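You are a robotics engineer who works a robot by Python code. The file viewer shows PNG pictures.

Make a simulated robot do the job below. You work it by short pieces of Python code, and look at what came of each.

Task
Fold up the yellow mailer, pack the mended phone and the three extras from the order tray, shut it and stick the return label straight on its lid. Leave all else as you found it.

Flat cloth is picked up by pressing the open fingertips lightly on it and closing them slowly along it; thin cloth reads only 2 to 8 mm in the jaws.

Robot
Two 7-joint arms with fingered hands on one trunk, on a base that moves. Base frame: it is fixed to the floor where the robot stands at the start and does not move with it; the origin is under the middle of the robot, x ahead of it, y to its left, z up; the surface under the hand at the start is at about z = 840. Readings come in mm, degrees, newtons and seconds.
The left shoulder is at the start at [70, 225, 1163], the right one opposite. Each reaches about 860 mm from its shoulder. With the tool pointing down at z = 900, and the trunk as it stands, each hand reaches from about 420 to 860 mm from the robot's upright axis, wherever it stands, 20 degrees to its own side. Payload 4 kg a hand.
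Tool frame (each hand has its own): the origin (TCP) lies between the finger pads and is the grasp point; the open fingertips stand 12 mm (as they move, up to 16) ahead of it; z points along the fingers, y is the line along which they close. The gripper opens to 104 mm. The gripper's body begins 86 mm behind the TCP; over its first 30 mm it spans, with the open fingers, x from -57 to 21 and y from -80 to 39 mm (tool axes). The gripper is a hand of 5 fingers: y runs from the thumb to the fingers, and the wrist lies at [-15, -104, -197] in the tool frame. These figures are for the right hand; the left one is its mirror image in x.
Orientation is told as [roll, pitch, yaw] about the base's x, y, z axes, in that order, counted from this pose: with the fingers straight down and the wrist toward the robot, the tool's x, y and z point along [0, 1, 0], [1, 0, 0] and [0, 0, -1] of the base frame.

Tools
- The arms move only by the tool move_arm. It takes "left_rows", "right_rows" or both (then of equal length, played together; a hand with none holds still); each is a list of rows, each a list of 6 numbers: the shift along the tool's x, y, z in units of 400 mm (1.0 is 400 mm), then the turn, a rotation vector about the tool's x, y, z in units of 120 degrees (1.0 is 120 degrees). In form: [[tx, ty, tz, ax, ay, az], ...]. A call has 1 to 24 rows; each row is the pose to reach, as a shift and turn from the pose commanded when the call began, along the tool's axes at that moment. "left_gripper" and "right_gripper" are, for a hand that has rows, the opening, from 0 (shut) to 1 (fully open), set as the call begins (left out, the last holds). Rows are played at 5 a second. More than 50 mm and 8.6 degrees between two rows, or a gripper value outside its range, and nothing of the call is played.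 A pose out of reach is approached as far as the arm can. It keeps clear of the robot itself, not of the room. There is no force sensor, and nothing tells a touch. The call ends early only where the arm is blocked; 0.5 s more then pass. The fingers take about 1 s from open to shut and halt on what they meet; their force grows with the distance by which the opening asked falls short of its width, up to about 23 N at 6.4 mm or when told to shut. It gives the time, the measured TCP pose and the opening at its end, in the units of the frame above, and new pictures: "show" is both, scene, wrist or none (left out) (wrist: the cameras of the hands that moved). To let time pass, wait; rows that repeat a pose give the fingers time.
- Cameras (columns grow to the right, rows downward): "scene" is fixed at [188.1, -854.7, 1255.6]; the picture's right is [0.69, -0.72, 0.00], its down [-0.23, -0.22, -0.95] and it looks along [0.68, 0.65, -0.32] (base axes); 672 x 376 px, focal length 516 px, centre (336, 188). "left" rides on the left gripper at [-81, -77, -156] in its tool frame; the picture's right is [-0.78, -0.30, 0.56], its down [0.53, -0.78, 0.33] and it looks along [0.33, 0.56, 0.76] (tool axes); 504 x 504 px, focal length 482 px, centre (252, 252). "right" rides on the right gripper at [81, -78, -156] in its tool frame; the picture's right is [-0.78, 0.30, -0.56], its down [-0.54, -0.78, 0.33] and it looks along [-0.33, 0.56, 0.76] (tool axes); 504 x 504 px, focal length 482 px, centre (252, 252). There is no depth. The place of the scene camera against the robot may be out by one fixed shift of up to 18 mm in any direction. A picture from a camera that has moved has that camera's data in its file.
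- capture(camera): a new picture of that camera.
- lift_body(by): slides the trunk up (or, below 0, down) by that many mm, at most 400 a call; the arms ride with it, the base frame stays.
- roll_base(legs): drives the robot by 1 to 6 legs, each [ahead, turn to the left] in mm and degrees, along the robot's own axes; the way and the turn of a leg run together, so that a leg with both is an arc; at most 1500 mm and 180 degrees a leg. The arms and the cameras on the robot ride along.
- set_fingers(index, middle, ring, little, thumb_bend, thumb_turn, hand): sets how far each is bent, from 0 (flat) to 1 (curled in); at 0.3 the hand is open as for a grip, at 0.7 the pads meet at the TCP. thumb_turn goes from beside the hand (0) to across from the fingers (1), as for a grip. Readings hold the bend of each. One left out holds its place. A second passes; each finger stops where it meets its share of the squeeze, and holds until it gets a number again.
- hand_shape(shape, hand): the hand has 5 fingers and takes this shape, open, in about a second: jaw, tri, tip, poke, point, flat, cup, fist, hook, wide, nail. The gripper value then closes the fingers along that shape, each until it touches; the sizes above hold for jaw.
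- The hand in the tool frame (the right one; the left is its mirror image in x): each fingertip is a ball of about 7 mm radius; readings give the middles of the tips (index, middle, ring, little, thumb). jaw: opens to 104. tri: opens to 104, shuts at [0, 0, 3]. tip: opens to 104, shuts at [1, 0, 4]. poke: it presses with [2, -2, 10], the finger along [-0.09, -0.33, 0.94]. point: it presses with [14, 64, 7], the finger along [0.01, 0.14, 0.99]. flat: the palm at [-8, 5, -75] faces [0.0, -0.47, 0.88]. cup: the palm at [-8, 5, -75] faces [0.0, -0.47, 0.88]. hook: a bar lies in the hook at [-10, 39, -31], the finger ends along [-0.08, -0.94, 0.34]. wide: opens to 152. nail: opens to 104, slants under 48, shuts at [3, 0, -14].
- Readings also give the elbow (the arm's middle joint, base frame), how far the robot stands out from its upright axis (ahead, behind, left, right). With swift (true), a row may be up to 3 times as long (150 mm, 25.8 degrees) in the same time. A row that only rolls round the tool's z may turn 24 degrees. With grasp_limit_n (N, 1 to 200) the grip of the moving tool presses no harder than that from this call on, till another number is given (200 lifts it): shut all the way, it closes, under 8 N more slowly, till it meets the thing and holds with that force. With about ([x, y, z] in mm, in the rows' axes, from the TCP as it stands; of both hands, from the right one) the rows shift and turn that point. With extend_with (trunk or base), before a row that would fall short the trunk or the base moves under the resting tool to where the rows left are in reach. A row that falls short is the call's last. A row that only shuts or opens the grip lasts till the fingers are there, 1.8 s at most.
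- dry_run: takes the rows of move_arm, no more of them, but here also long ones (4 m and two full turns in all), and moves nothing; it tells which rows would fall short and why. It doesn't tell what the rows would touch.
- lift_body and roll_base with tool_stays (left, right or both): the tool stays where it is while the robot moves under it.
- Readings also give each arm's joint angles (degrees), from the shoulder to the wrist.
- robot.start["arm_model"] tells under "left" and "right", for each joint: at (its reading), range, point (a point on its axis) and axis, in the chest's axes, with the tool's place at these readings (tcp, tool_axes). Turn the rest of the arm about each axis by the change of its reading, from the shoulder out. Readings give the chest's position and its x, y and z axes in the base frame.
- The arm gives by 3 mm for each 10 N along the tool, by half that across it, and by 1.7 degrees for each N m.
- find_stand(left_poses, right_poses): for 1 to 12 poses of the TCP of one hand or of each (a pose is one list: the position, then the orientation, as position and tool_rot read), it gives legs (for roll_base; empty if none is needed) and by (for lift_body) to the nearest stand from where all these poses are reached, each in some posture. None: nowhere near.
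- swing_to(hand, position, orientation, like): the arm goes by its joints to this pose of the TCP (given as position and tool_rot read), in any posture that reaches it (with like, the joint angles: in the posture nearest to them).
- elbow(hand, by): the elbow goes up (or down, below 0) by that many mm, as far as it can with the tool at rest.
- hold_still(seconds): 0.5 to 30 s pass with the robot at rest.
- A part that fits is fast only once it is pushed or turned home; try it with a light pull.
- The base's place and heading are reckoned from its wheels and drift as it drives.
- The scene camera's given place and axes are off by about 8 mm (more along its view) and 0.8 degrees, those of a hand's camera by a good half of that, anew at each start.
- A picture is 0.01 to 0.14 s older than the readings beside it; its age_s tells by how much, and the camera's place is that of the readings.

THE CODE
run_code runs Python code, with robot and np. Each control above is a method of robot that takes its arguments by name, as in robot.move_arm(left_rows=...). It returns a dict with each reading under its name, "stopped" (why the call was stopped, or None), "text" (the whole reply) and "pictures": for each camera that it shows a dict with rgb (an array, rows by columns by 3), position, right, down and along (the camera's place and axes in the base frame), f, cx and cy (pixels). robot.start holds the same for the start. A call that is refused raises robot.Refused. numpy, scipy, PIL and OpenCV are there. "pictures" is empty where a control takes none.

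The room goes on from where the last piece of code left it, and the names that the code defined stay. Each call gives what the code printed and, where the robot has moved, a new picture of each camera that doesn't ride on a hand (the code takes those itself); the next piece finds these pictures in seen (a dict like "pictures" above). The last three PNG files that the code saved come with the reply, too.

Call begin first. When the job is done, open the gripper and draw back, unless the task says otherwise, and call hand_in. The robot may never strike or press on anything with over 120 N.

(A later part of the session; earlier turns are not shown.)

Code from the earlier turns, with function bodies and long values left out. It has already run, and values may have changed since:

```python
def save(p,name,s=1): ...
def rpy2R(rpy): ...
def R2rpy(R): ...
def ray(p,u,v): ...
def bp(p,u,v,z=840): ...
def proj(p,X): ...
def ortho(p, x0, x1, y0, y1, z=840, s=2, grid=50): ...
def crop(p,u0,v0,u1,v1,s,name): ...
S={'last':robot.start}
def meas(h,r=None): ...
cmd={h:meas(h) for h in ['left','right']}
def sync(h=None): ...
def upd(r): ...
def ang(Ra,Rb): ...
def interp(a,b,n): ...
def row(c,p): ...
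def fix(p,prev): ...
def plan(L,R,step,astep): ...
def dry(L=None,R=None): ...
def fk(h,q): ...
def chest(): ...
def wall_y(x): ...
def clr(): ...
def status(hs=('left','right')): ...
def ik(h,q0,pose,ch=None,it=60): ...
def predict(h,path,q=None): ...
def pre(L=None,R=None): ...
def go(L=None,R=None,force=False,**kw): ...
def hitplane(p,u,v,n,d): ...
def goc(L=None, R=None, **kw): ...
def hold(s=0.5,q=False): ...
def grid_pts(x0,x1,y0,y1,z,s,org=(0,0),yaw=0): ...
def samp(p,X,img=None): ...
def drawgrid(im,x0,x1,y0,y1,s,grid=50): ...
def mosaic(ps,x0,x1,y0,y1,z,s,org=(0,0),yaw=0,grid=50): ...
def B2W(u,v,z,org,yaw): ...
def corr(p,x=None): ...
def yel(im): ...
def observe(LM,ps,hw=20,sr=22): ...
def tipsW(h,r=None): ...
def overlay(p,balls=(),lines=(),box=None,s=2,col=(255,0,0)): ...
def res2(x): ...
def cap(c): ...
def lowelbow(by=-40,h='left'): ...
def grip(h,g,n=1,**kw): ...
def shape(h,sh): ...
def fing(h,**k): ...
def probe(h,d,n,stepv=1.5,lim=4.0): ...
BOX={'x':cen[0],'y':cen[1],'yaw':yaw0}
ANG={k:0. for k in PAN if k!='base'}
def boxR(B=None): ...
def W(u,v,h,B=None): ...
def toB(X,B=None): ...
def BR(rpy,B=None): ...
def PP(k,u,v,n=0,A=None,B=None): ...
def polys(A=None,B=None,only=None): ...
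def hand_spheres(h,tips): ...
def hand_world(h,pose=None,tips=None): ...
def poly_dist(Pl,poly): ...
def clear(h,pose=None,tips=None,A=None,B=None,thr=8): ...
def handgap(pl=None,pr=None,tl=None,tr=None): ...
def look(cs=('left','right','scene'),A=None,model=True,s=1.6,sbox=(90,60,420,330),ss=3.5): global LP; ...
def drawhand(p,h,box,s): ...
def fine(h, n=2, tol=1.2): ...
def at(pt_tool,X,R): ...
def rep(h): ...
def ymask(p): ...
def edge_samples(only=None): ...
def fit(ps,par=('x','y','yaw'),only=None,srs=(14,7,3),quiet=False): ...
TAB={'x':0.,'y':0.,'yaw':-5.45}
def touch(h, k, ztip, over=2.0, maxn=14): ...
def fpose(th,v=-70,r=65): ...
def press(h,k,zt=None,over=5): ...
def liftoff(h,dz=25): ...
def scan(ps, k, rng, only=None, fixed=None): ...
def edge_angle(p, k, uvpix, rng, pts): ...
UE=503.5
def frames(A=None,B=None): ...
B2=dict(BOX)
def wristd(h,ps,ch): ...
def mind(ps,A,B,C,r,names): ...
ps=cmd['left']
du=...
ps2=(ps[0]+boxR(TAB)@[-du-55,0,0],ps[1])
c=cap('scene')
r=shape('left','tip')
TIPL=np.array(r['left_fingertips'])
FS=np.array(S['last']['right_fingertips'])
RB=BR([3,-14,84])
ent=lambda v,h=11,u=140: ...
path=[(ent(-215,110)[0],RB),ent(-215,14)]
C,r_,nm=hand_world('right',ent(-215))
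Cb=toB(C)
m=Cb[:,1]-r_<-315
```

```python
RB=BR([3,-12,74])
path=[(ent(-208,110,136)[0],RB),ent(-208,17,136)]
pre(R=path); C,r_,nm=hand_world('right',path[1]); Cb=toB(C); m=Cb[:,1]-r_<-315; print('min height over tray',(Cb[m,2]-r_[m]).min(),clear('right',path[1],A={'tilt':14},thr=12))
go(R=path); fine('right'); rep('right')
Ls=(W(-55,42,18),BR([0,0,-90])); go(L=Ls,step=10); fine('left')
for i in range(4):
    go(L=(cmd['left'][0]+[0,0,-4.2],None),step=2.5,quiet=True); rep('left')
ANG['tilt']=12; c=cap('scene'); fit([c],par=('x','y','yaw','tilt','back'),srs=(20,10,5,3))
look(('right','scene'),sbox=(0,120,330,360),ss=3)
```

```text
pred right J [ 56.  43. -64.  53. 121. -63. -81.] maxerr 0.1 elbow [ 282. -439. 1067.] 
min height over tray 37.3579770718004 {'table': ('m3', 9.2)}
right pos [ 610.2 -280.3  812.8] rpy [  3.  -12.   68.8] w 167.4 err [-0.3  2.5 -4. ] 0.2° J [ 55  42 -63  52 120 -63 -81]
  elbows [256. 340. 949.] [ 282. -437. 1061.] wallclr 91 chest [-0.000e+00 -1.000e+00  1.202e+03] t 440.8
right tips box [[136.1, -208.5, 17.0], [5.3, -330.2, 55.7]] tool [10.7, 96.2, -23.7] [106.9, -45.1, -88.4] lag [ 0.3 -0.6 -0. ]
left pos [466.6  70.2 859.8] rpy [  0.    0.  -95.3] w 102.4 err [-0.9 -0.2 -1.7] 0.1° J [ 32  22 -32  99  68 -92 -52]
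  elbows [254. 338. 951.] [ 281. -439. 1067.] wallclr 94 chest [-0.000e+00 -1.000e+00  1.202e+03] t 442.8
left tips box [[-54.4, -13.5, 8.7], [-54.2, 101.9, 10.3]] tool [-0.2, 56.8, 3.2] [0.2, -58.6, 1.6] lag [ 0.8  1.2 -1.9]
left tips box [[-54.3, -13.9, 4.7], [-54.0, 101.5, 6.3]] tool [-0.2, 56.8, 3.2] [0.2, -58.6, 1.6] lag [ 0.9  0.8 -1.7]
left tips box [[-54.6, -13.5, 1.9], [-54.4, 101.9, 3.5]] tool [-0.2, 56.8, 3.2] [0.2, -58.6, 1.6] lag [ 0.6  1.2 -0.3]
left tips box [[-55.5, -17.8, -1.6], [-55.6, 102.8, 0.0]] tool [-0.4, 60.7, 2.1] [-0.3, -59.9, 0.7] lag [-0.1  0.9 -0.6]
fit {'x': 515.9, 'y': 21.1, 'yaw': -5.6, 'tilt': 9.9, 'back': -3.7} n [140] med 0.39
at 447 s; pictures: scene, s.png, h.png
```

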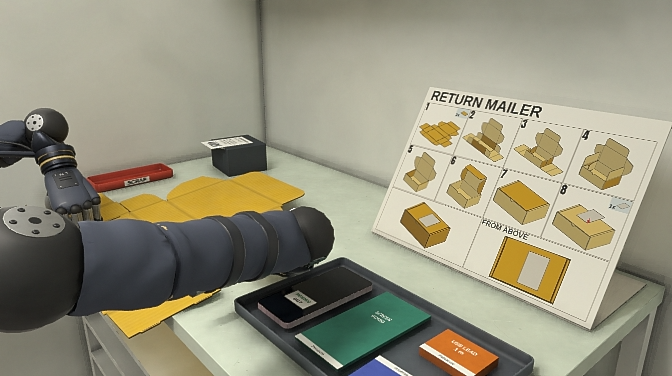

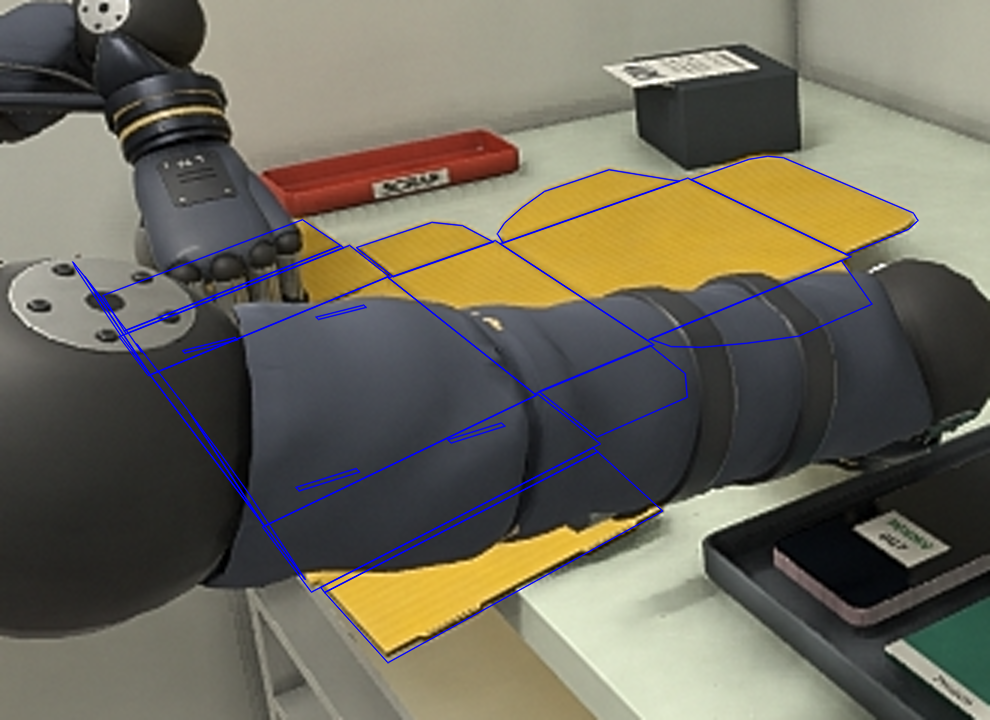

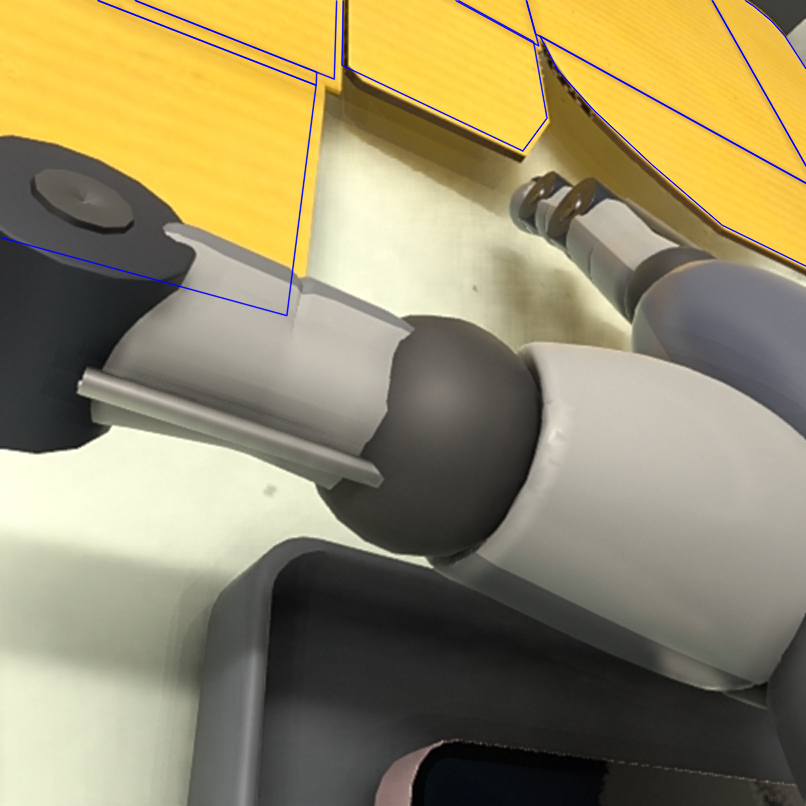

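```python
go(L=(cmd['left'][0]+[0,0,-3.8],None),step=2,quiet=True); rep('left')
go(R=ent(-200,11,134),step=5,quiet=True); rep('right')
ANG['tilt']=14; fit([cap('scene'),cap('right')],par=('x','y','yaw','tilt'),srs=(14,7,3))
RB=BR([3,-14,80])
go(R=ent(-140,11,138),step=6); rep('right')
fit([cap('scene'),cap('right')],par=('x','y','yaw','tilt'),srs=(14,7,3))
look(('left','right','scene'),sbox=(0,120,330,360),ss=3)
```

```text
left tips box [[-53.7, -11.4, -4.3], [-54.0, 105.7, -3.4]] tool [-0.3, 57.2, 1.6] [-0.3, -59.9, 0.7] lag [-0.5  1.5 -0.1]
right tips box [[135.1, -198.7, 12.9], [4.5, -321.4, 51.7]] tool [10.7, 96.2, -23.7] [106.8, -45.9, -88.3] lag [1.5 0.9 2.2]
fit {'x': 516.7, 'y': 20.8, 'yaw': -5.3, 'tilt': 13.8} n [113, 5] med 0.28
right pos [ 627.6 -217.8  809.3] rpy [  3.1 -13.8  74.7] w 167.7 err [0.4 0.5 1.6] 0.2° J [ 57  33 -62  45 118 -66 -84]
  elbows [246. 338. 944.] [ 314. -390. 1053.] wallclr 95 chest [-0.000e+00 -1.000e+00  1.202e+03] t 451.4
right tips box [[138.4, -139.4, 12.3], [20.5, -275.6, 46.1]] tool [10.7, 96.2, -23.7] [106.8, -45.9, -88.3] lag [0.4 0.5 1.6]
fit {'x': 516.1, 'y': 26.4, 'yaw': -2.4, 'tilt': 15.7} n [148, 1] med 0.55
at 452 s; pictures: scene, s.png, h.png
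```

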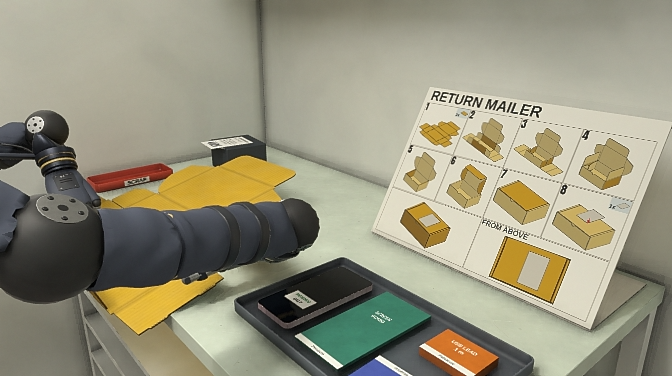

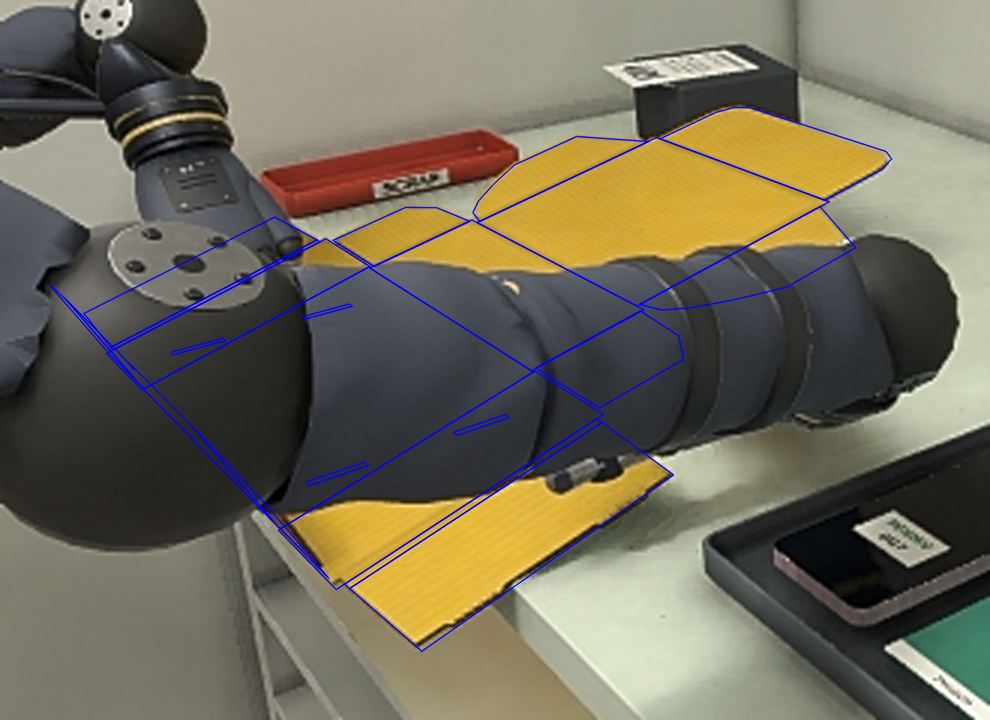

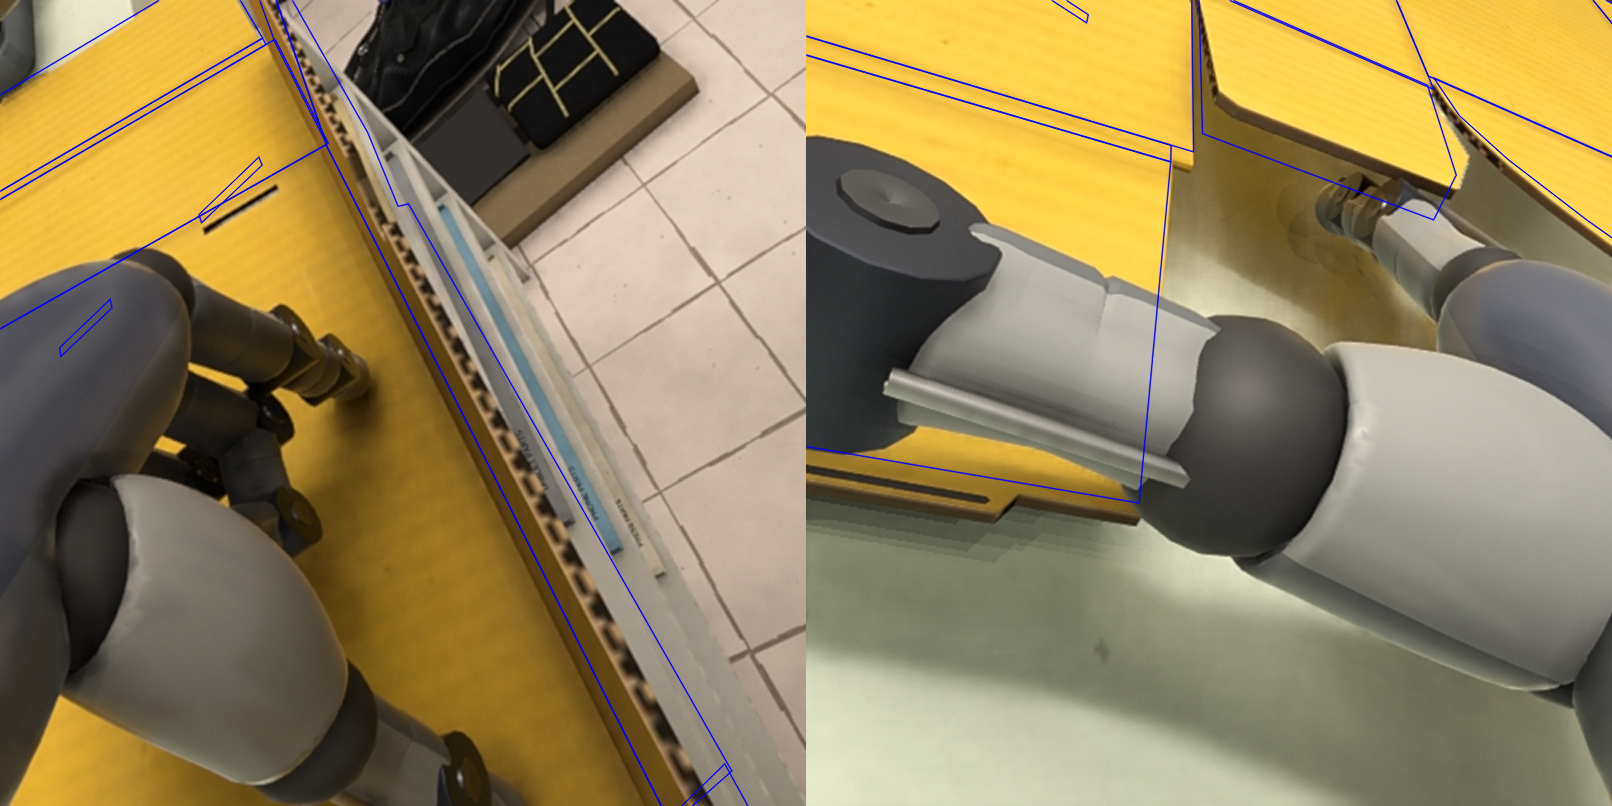

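```python
go(L=(cmd['left'][0]+[0,0,14],None),step=3,quiet=True)
go(L=(W(-45,35,55),BR([0,0,-90])),step=10,quiet=True)
fit([cap('scene'),cap('left')],par=('x','y','yaw','tilt'),srs=(20,10,5,3))
go(L=[(W(48,12,50),BR([0,0,-90])),(W(48,12,26),None)],step=10); rep('left')
go(L=(W(48,12,19),None),step=3); rep('left')
ANG['tilt']=8; ANG['back']=3; fit([cap('scene'),cap('left')],par=('x','y','yaw','tilt','back'),srs=(20,10,5,3))
look(('left','right','scene'),sbox=(0,120,330,360),ss=3)
```

```text
fit {'x': 518.2, 'y': 3.3, 'yaw': -2.1, 'tilt': 12.2} n [74, 58] med 0.76
left pos [566.8  13.3 866.6] rpy [  0.1   0.  -92.5] w 99.0 err [ 0.2 -0.2 -2.9] 0.5° J [ 48  11 -38  71  67 -86 -56]
  elbows [324. 275. 995.] [ 314. -390. 1053.] wallclr 150 chest [ 0.000e+00 -1.000e+00  1.202e+03] t 458.1
left tips box [[47.4, -46.6, 21.0], [48.7, 71.3, 21.7]] tool [-0.4, 58.4, 2.1] [0.0, -59.5, 1.4] lag [ 0.2 -0.2 -2.9]
left pos [566.5  13.2 860.6] rpy [  0.1   0.  -92.5] w 91.4 err [-0.1 -0.3 -1.9] 0.5° J [ 48  10 -38  71  67 -85 -57]
  elbows [324. 269. 995.] [ 309. -394. 1053.] wallclr 156 chest [-0.000e+00 -1.000e+00  1.202e+03] t 459.0
left tips box [[48.0, -46.2, 15.2], [48.4, 71.2, 15.7]] tool [0.5, 57.9, 1.9] [0.0, -59.5, 1.4] lag [-0.1 -0.3 -1.9]
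fit {'x': 515.6, 'y': 23.8, 'yaw': -1.6, 'tilt': 8.3, 'back': -6.3} n [126, 17] med 0.42
at 461 s; pictures: scene, s.png, h.png
```

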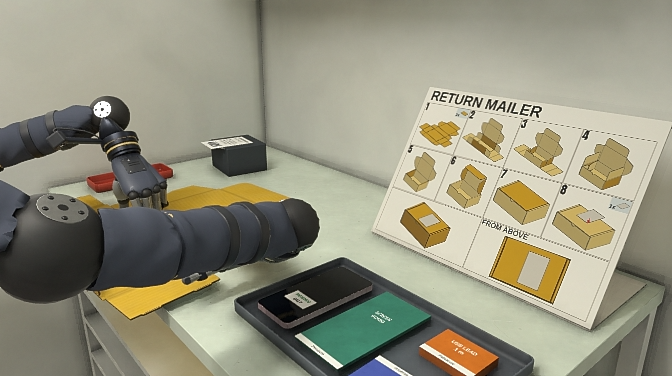

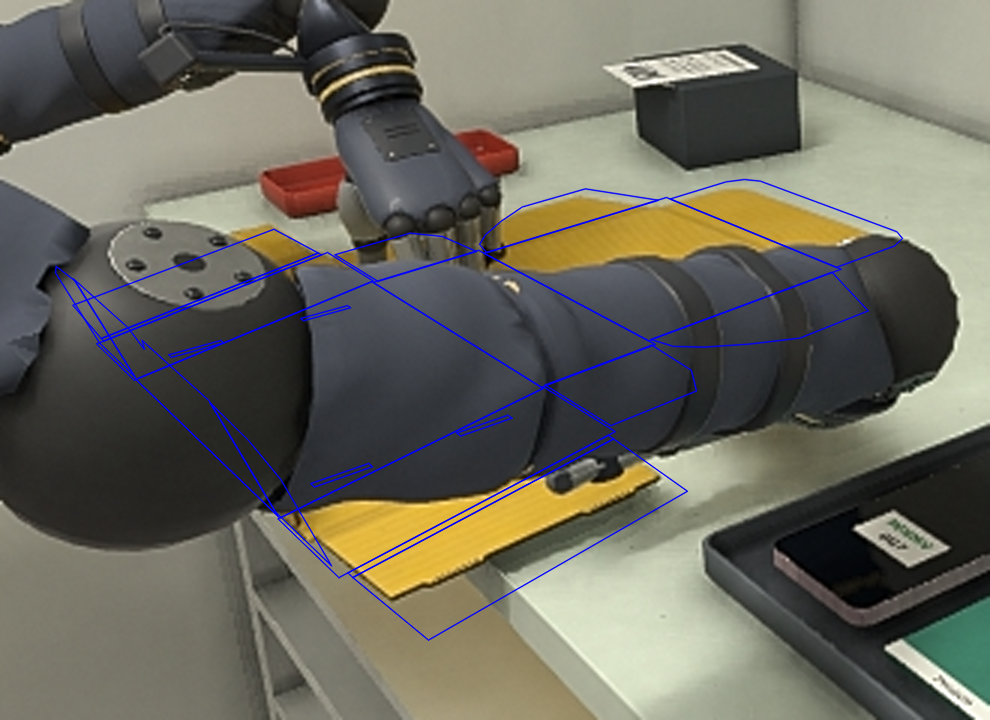

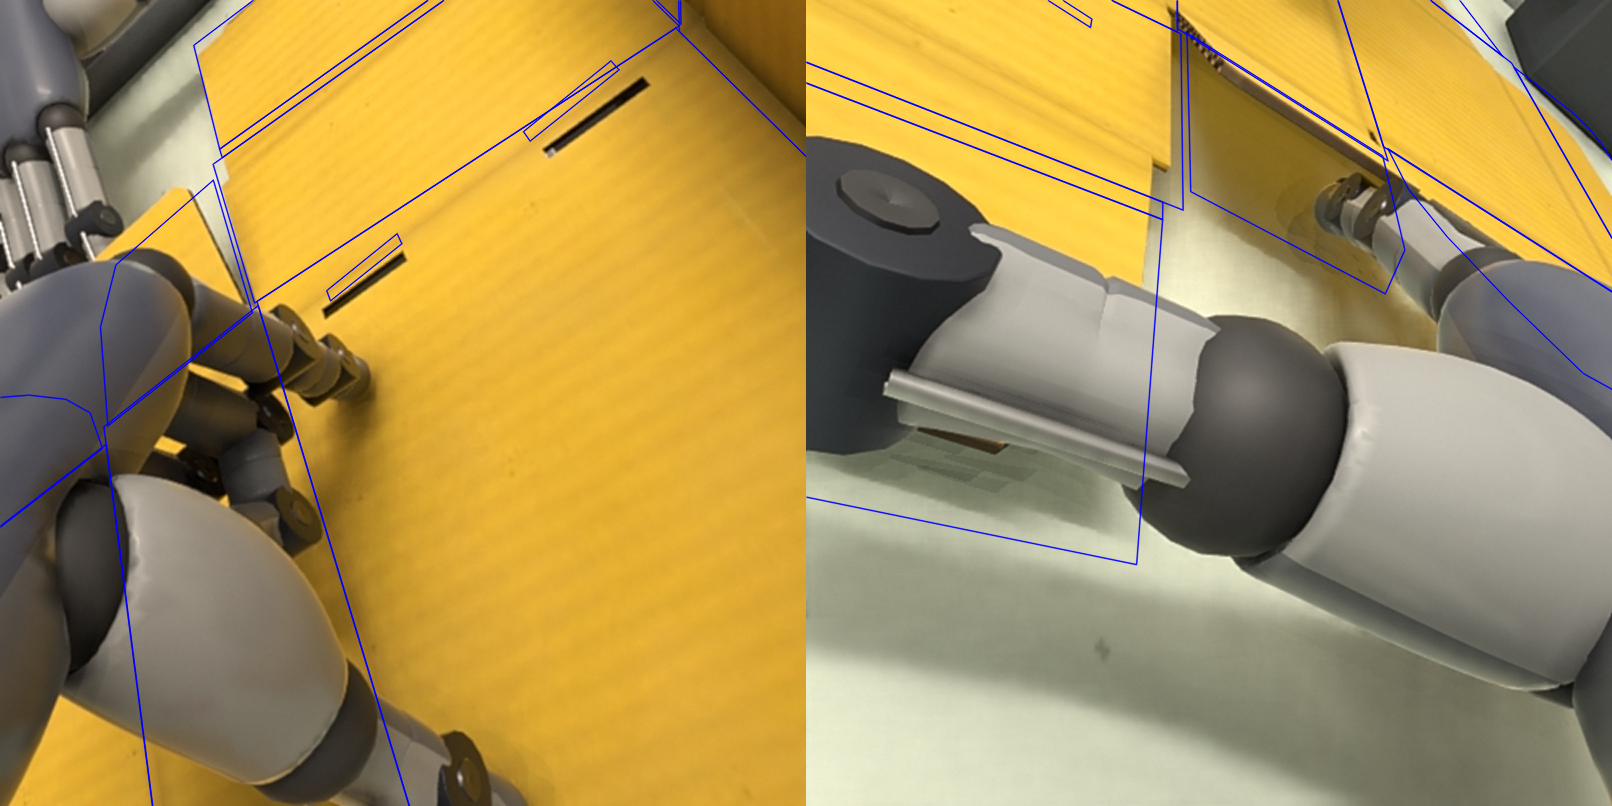

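```python
BOX.update(x=516,y=26,yaw=-2.3); ANG['tilt']=0
go(L=(cmd['left'][0]+[0,0,-12],None),step=4,quiet=True); rep('left')
RB=BR([3,-16,80])
go(R=ent(-92,13,138),step=7); rep('right'); rep('left')
ANG['back']=22; ANG['beR']=25
fit([cap('scene'),cap('left')],par=('x','y','yaw','back'),srs=(20,10,5,3))
look(('left','right','scene'),sbox=(0,90,330,360),ss=3)
```

```text
left tips box [[51.2, -70.4, 7.0], [51.2, 49.1, 7.3]] tool [0.2, 59.5, 1.9] [-0.2, -60.0, 1.6] lag [ 0.1 -0.4  1.9]
right pos [ 641.7 -156.1  805.5] rpy [  3.2 -15.6  77.4] w 167.8 err [ 0.6  1.2 -1.2] 0.5° J [ 59  24 -64  38 119 -66 -86]
  elbows [322. 269. 994.] [ 338. -348. 1053.] wallclr 156 chest [-1.000e+00  0.000e+00  1.202e+03] t 466.4
right tips box [[139.2, -92.4, 9.6], [20.4, -227.1, 40.3]] tool [10.2, 94.0, -22.6] [106.8, -45.9, -88.3] lag [ 0.6  1.2 -1.2]
left tips box [[50.2, -71.8, 7.2], [51.2, 47.7, 7.3]] tool [-0.9, 61.4, 1.3] [-0.6, -58.1, 1.6] lag [ 0.4 -0.   1.7]
fit {'x': 508.1, 'y': 48.6, 'yaw': 4.2, 'back': 10.6} n [97, 11] med 0.51
at 468 s; pictures: scene, s.png, h.png
```

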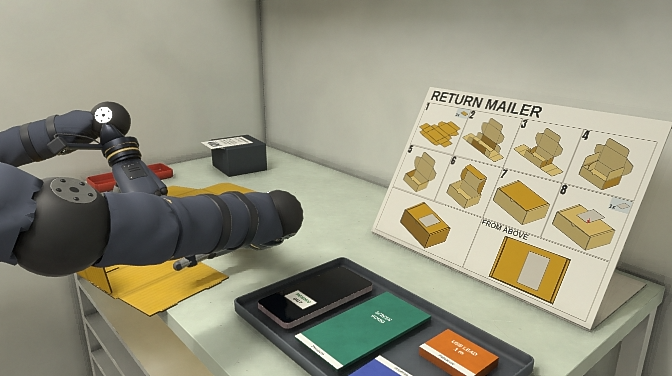

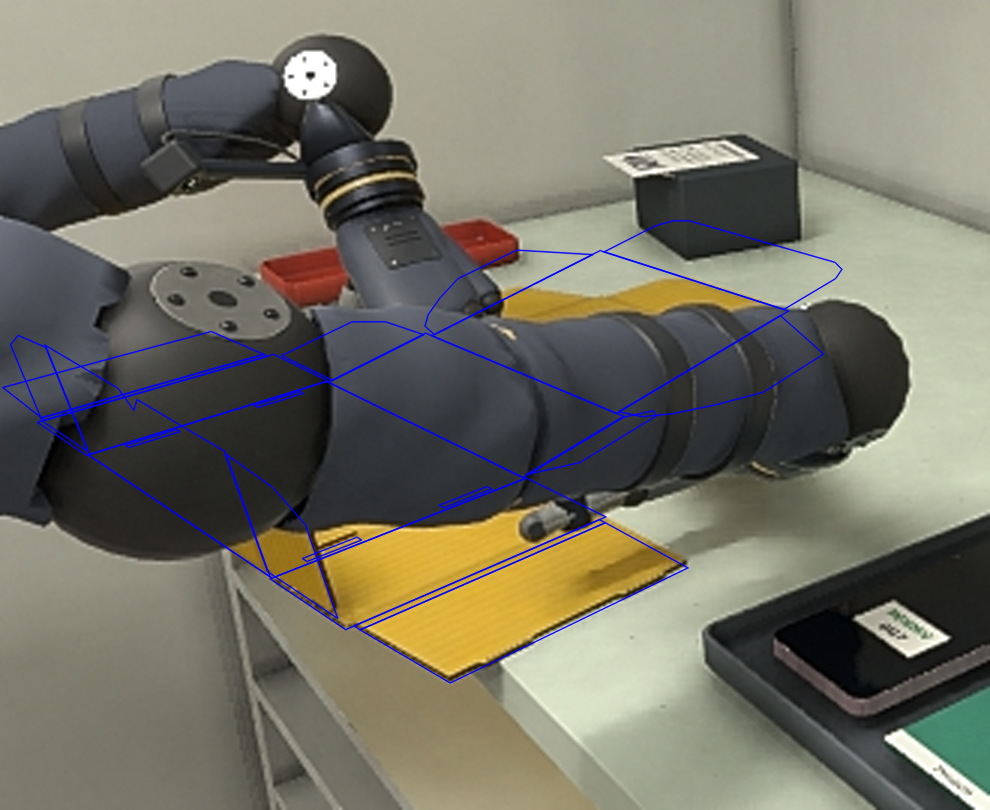

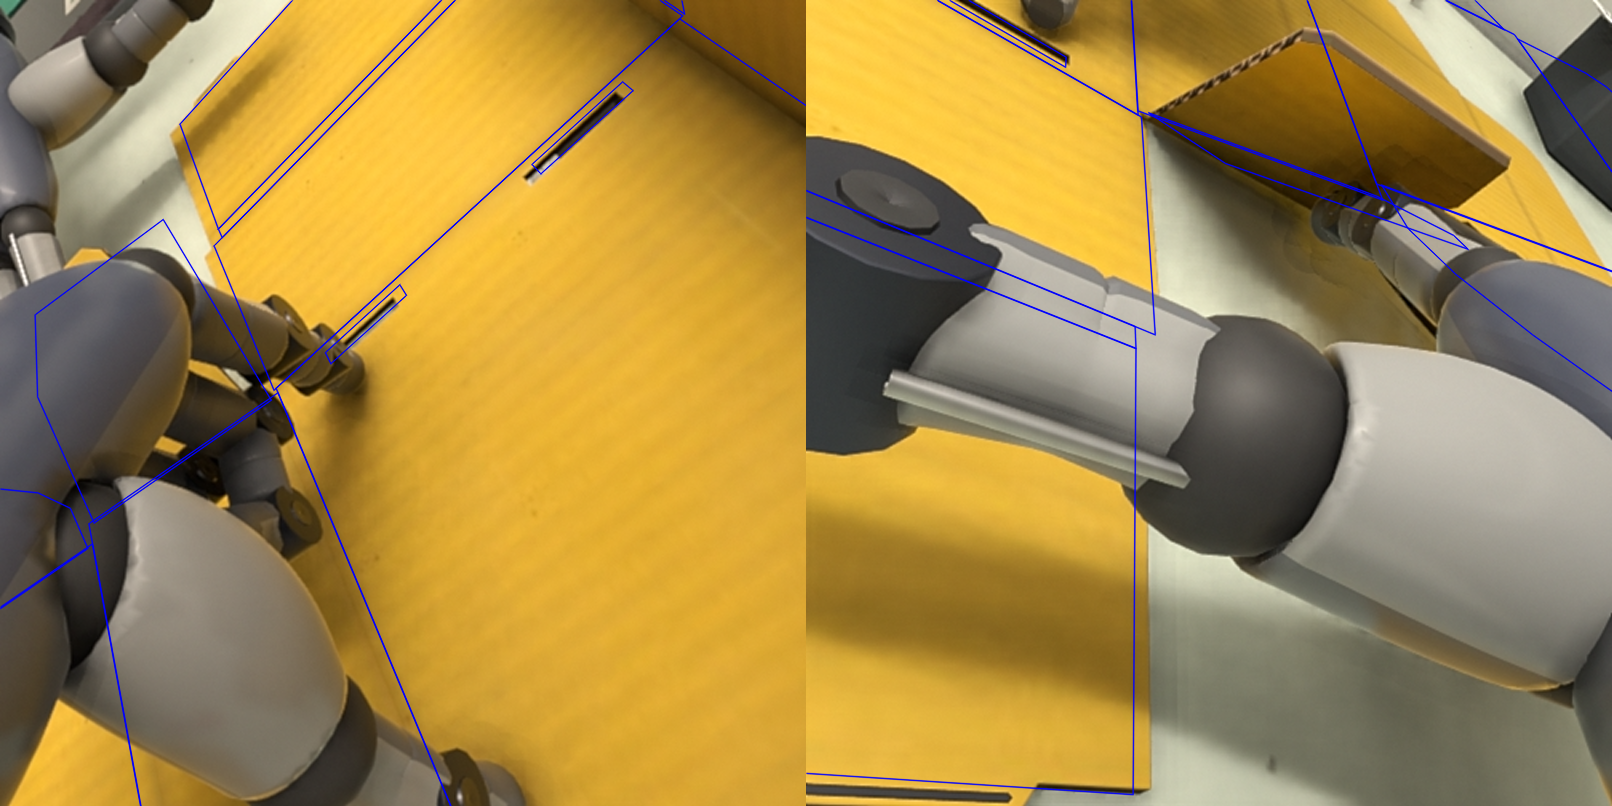

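```python
p0=cmd['right']; out=boxR()@[0,-1,0]
go(R=[(p0[0]+out*70+[0,0,4],None),(p0[0]+out*100+[-20,0,70],None)],step=30)
go(L=(cmd['left'][0]+[0,0,70],None),R=(cmd['right'][0]+[-40,-40,130],[3,-10,45]))
ANG['back']=0; ANG['beR']=10
fit([cap('scene'),cap('left')],par=('x','y','yaw'),srs=(20,10,5,3))
fit([cap('scene'),cap('left'),cap('right')],par=('x','y','yaw','beR','front'),srs=(10,5,3))
look(('left','right','scene'),sbox=(0,90,330,360),ss=3)
```

```text
right pos [ 629.  -259.1  875.7] rpy [  3.1 -15.7  77.6] w 167.9 err [ 0.5 -2.1 -1. ] 0.3° J [ 62  37 -62  45 121 -75 -85]
  elbows [321. 271. 989.] [ 315. -412. 1085.] wallclr 154 chest [-0.000e+00 -1.000e+00  1.204e+03] t 472.0
left pos [567.4  13.5 917.8] rpy [  0.1   0.1 -92.6] w 98.1 err [ 0.8 -0.  -2.7] 0.6° J [ 52  11 -37  74  68 -90 -52]
right pos [ 590.7 -296.5 1005.6] rpy [  3.1 -10.   44.8] w 167.9 err [ 2.2  0.5 -1.1] 0.2° J [ 69  64 -65  90 103 -54 -27]
  elbows [ 339.  272. 1012.] [ 221. -514. 1154.] wallclr 151 chest [ 1.000e+00 -1.000e+00  1.204e+03] t 473.7
fit {'x': 506.7, 'y': 54.7, 'yaw': 5.3} n [262, 29] med 0.55
fit {'x': 507.3, 'y': 55.1, 'yaw': 5.8, 'beR': 159.3, 'front': 81.9} n [217, 37, 63] med 0.55
at 474 s; pictures: scene, s.png, h.png
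```

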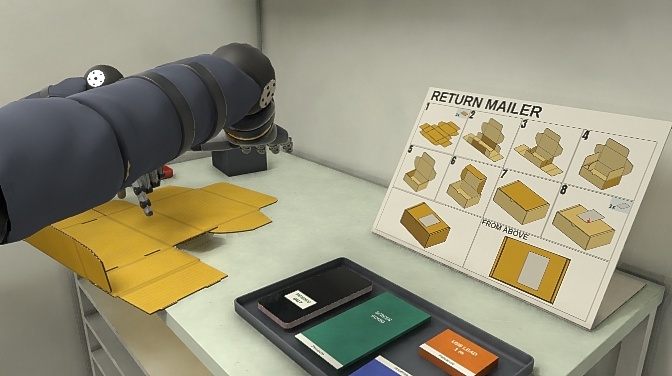

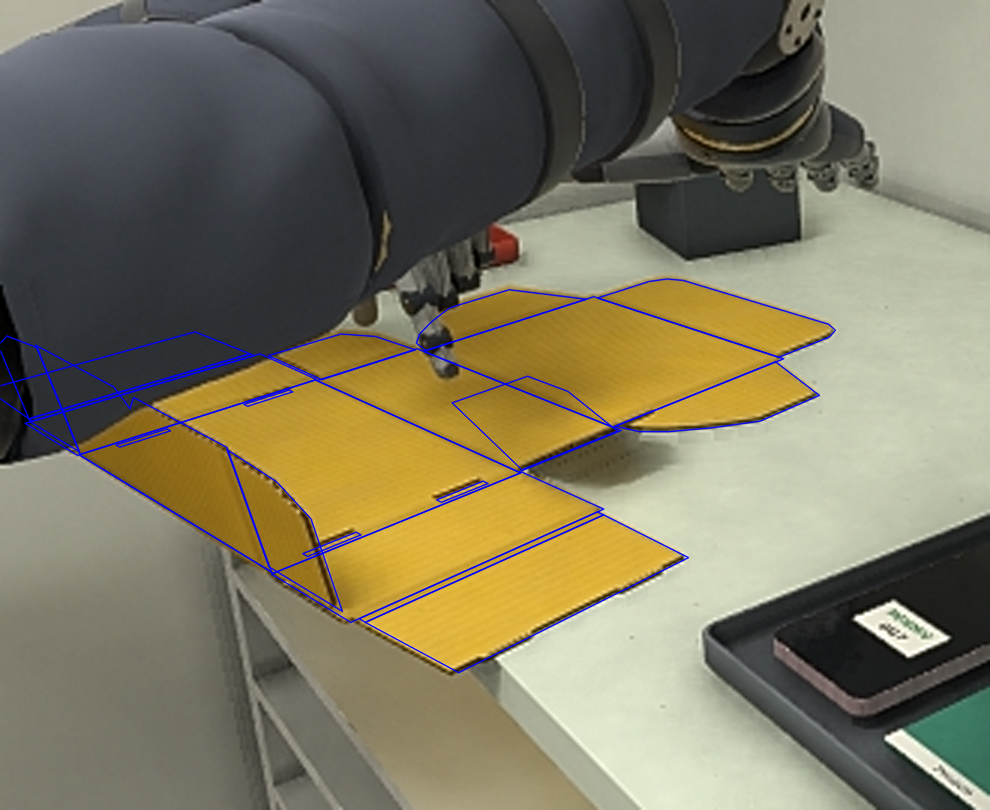

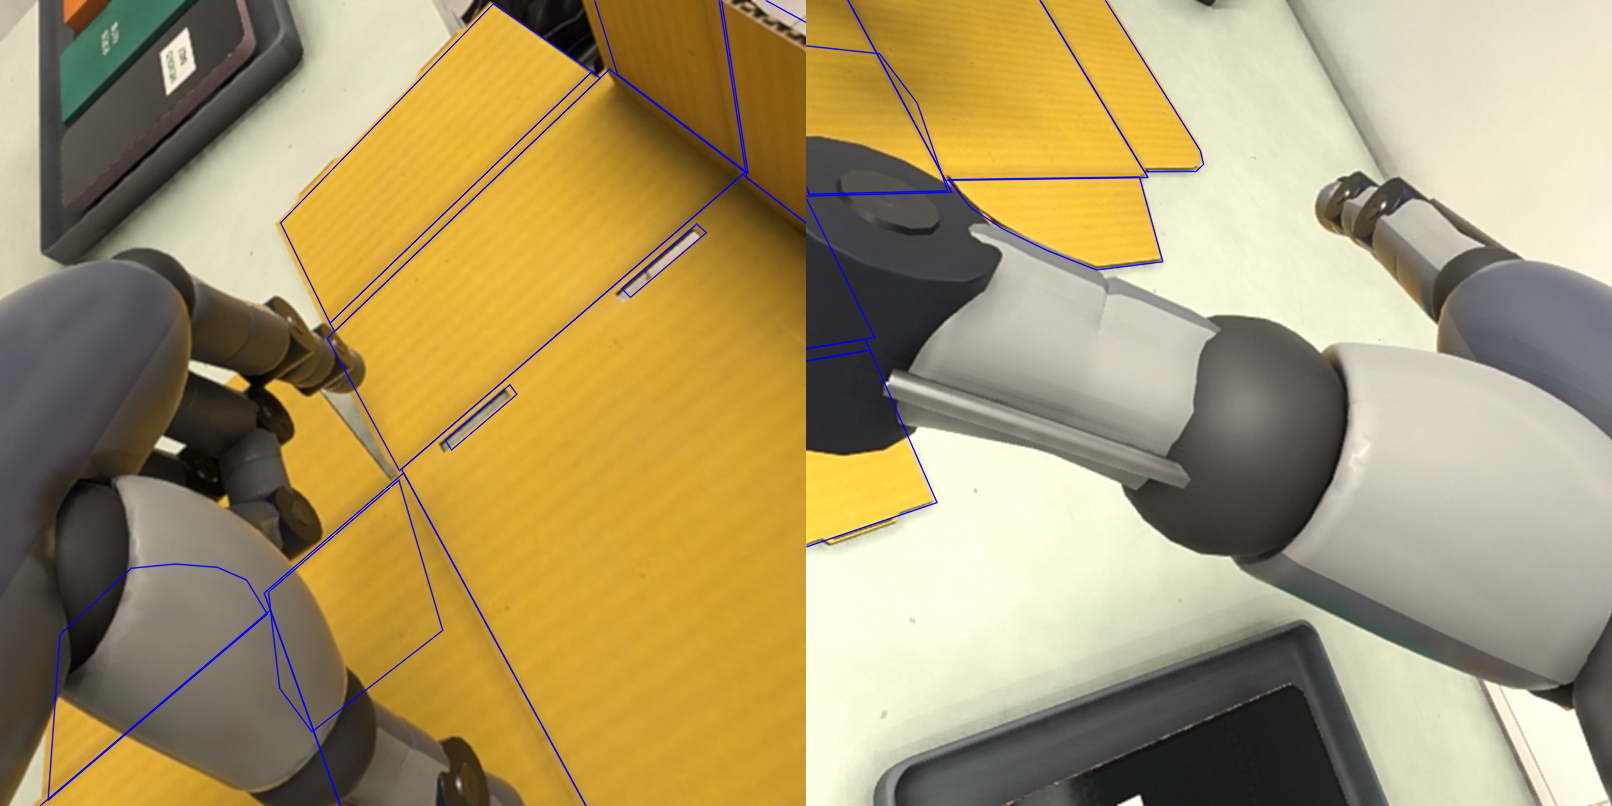

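```python
ANG['beR']=25
tv=toB(W(0,0,0),TAB)[1]
Ls=(W(UE-45,tv+25,18,TAB),BR([0,0,-90],TAB)); print(clear('left',Ls,thr=15))
go(L=[(Ls[0]+[0,0,50],Ls[1]),Ls],step=20); fine('left')
RB=BR([3,-12,70])
path=[(ent(-205,100,136)[0],RB),ent(-205,14,136)]; pre(R=path+[at(FS[0],W(140,-88,11),BR([3,-15,76]))])
go(R=path); fine('right'); rep('right')
go(L=(cmd['left'][0]+[0,0,-21.5],None),step=2.5,quiet=True); rep('left')
ANG['tilt']=14; ANG['back']=-3.7; fit([cap('scene'),cap('left')],par=('x','y','yaw','tilt'),srs=(20,10,5,3))
look(('left','right','scene'),sbox=(0,90,330,360),ss=3)
```

```text
{'base': ('i3', 7.9), 'table': ('i3', 10.9)}
left pos [471.   84.  857.8] rpy [  0.   -0.1 -95.5] w 98.1 err [ 2.4  0.1 -3.7] 0.1° J [ 33  25 -34  98  71 -89 -53]
  elbows [255. 356. 960.] [ 221. -514. 1154.] wallclr 75 chest [ 1.000e+00 -1.000e+00  1.204e+03] t 476.1
pred right J [ 63.  14. -64.  26. 117. -69. -90.] maxerr 0.0 elbow [ 361. -290. 1063.] 
right pos [ 651.1 -222.2  814. ] rpy [  3.1 -11.9  75.7] w 167.9 err [0.6 1.6 0.2] 0.2° J [ 62  25 -61  29 115 -72 -90]
  elbows [254. 354. 961.] [ 344. -354. 1068.] wallclr 78 chest [ 0.000e+00 -1.000e+00  1.203e+03] t 479.2
right tips box [[135.6, -205.2, 13.8], [-2.9, -318.0, 53.0]] tool [11.3, 96.1, -23.7] [106.8, -45.9, -88.3] lag [ 0.4 -0.4  0.1]
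left tips box [[-48.7, -23.9, -4.0], [-25.1, 91.8, -3.0]] tool [-0.1, 58.9, 2.4] [0.6, -59.2, 1.8] lag [-1.7  1.1  2.1]
fit {'x': 509.9, 'y': 53.2, 'yaw': 4.3, 'tilt': 12.3} n [140, 34] med 0.93
at 483 s; pictures: scene, s.png, h.png
```

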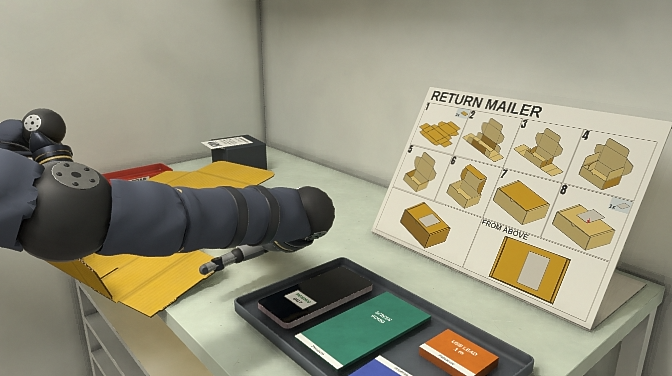

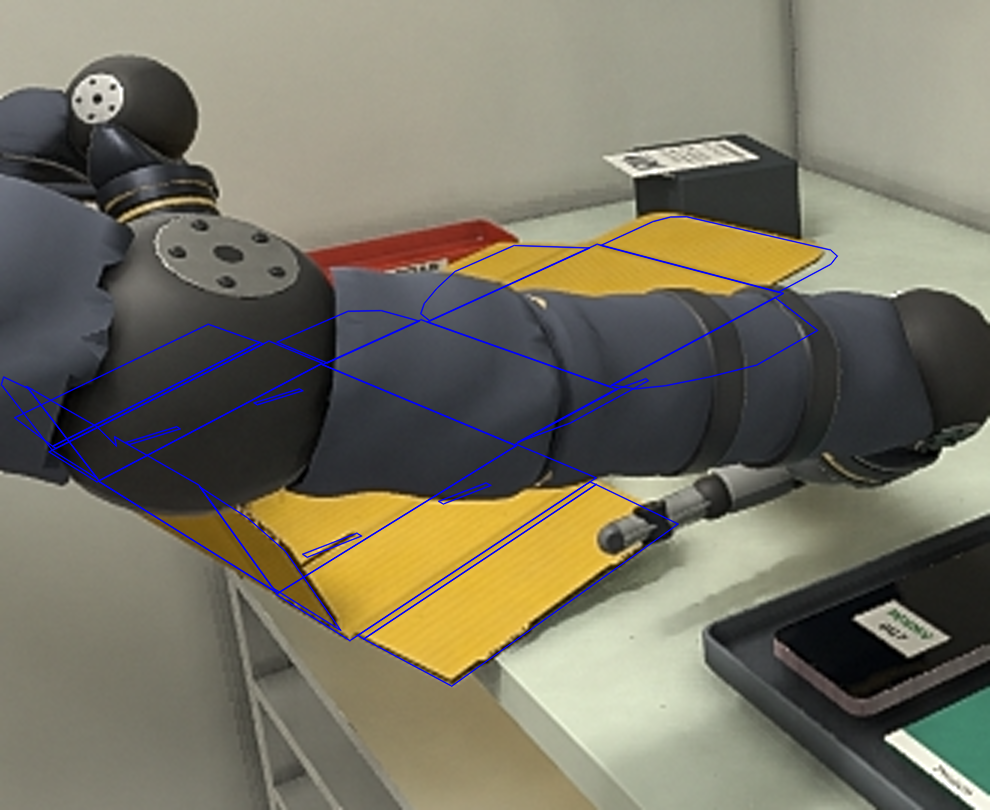

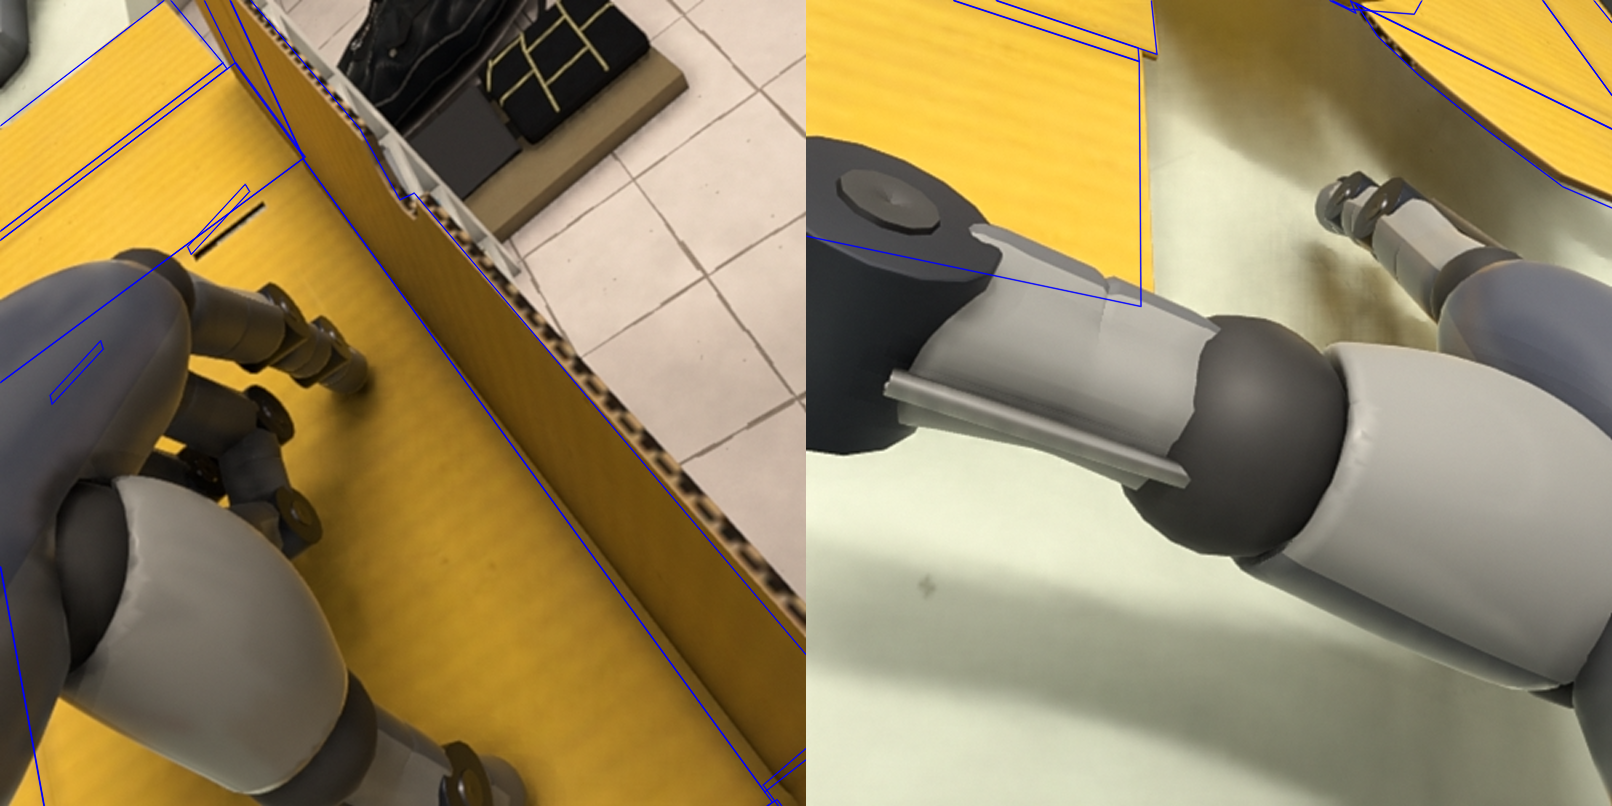

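```python
BOX.update(x=508,y=54.5,yaw=5.5)
go(L=(cmd['left'][0]+[0,0,-2.2],None),step=2,quiet=True); rep('left')
RB=BR([3,-15,74])
go(R=[ent(-185,11,132),ent(-88,11,132)],step=8); rep('right')
ANG['tilt']=15
look(('left','right','scene'),sbox=(0,90,330,360),ss=3)
```

```text
left tips box [[-50.4, -24.3, -6.1], [-29.1, 86.9, -6.3]] tool [-0.2, 58.6, 1.3] [-0.3, -54.6, 2.1] lag [-2.7 -0.1  1.2]
right pos [ 641.1 -108.1  806.5] rpy [  3.  -15.   79.5] w 168.0 err [-0.2 -0.7  0.3] 0.0° J [ 60  20 -64  39 115 -64 -83]
  elbows [246. 354. 953.] [ 347. -325. 1048.] wallclr 78 chest [  -2.   -0. 1201.] t 489.9
right tips box [[131.1, -88.6, 11.3], [-0.1, -212.4, 41.7]] tool [11.3, 96.1, -23.7] [106.8, -45.9, -88.3] lag [-0.2 -0.7  0.3]
at 490 s; pictures: scene, s.png, h.png
```

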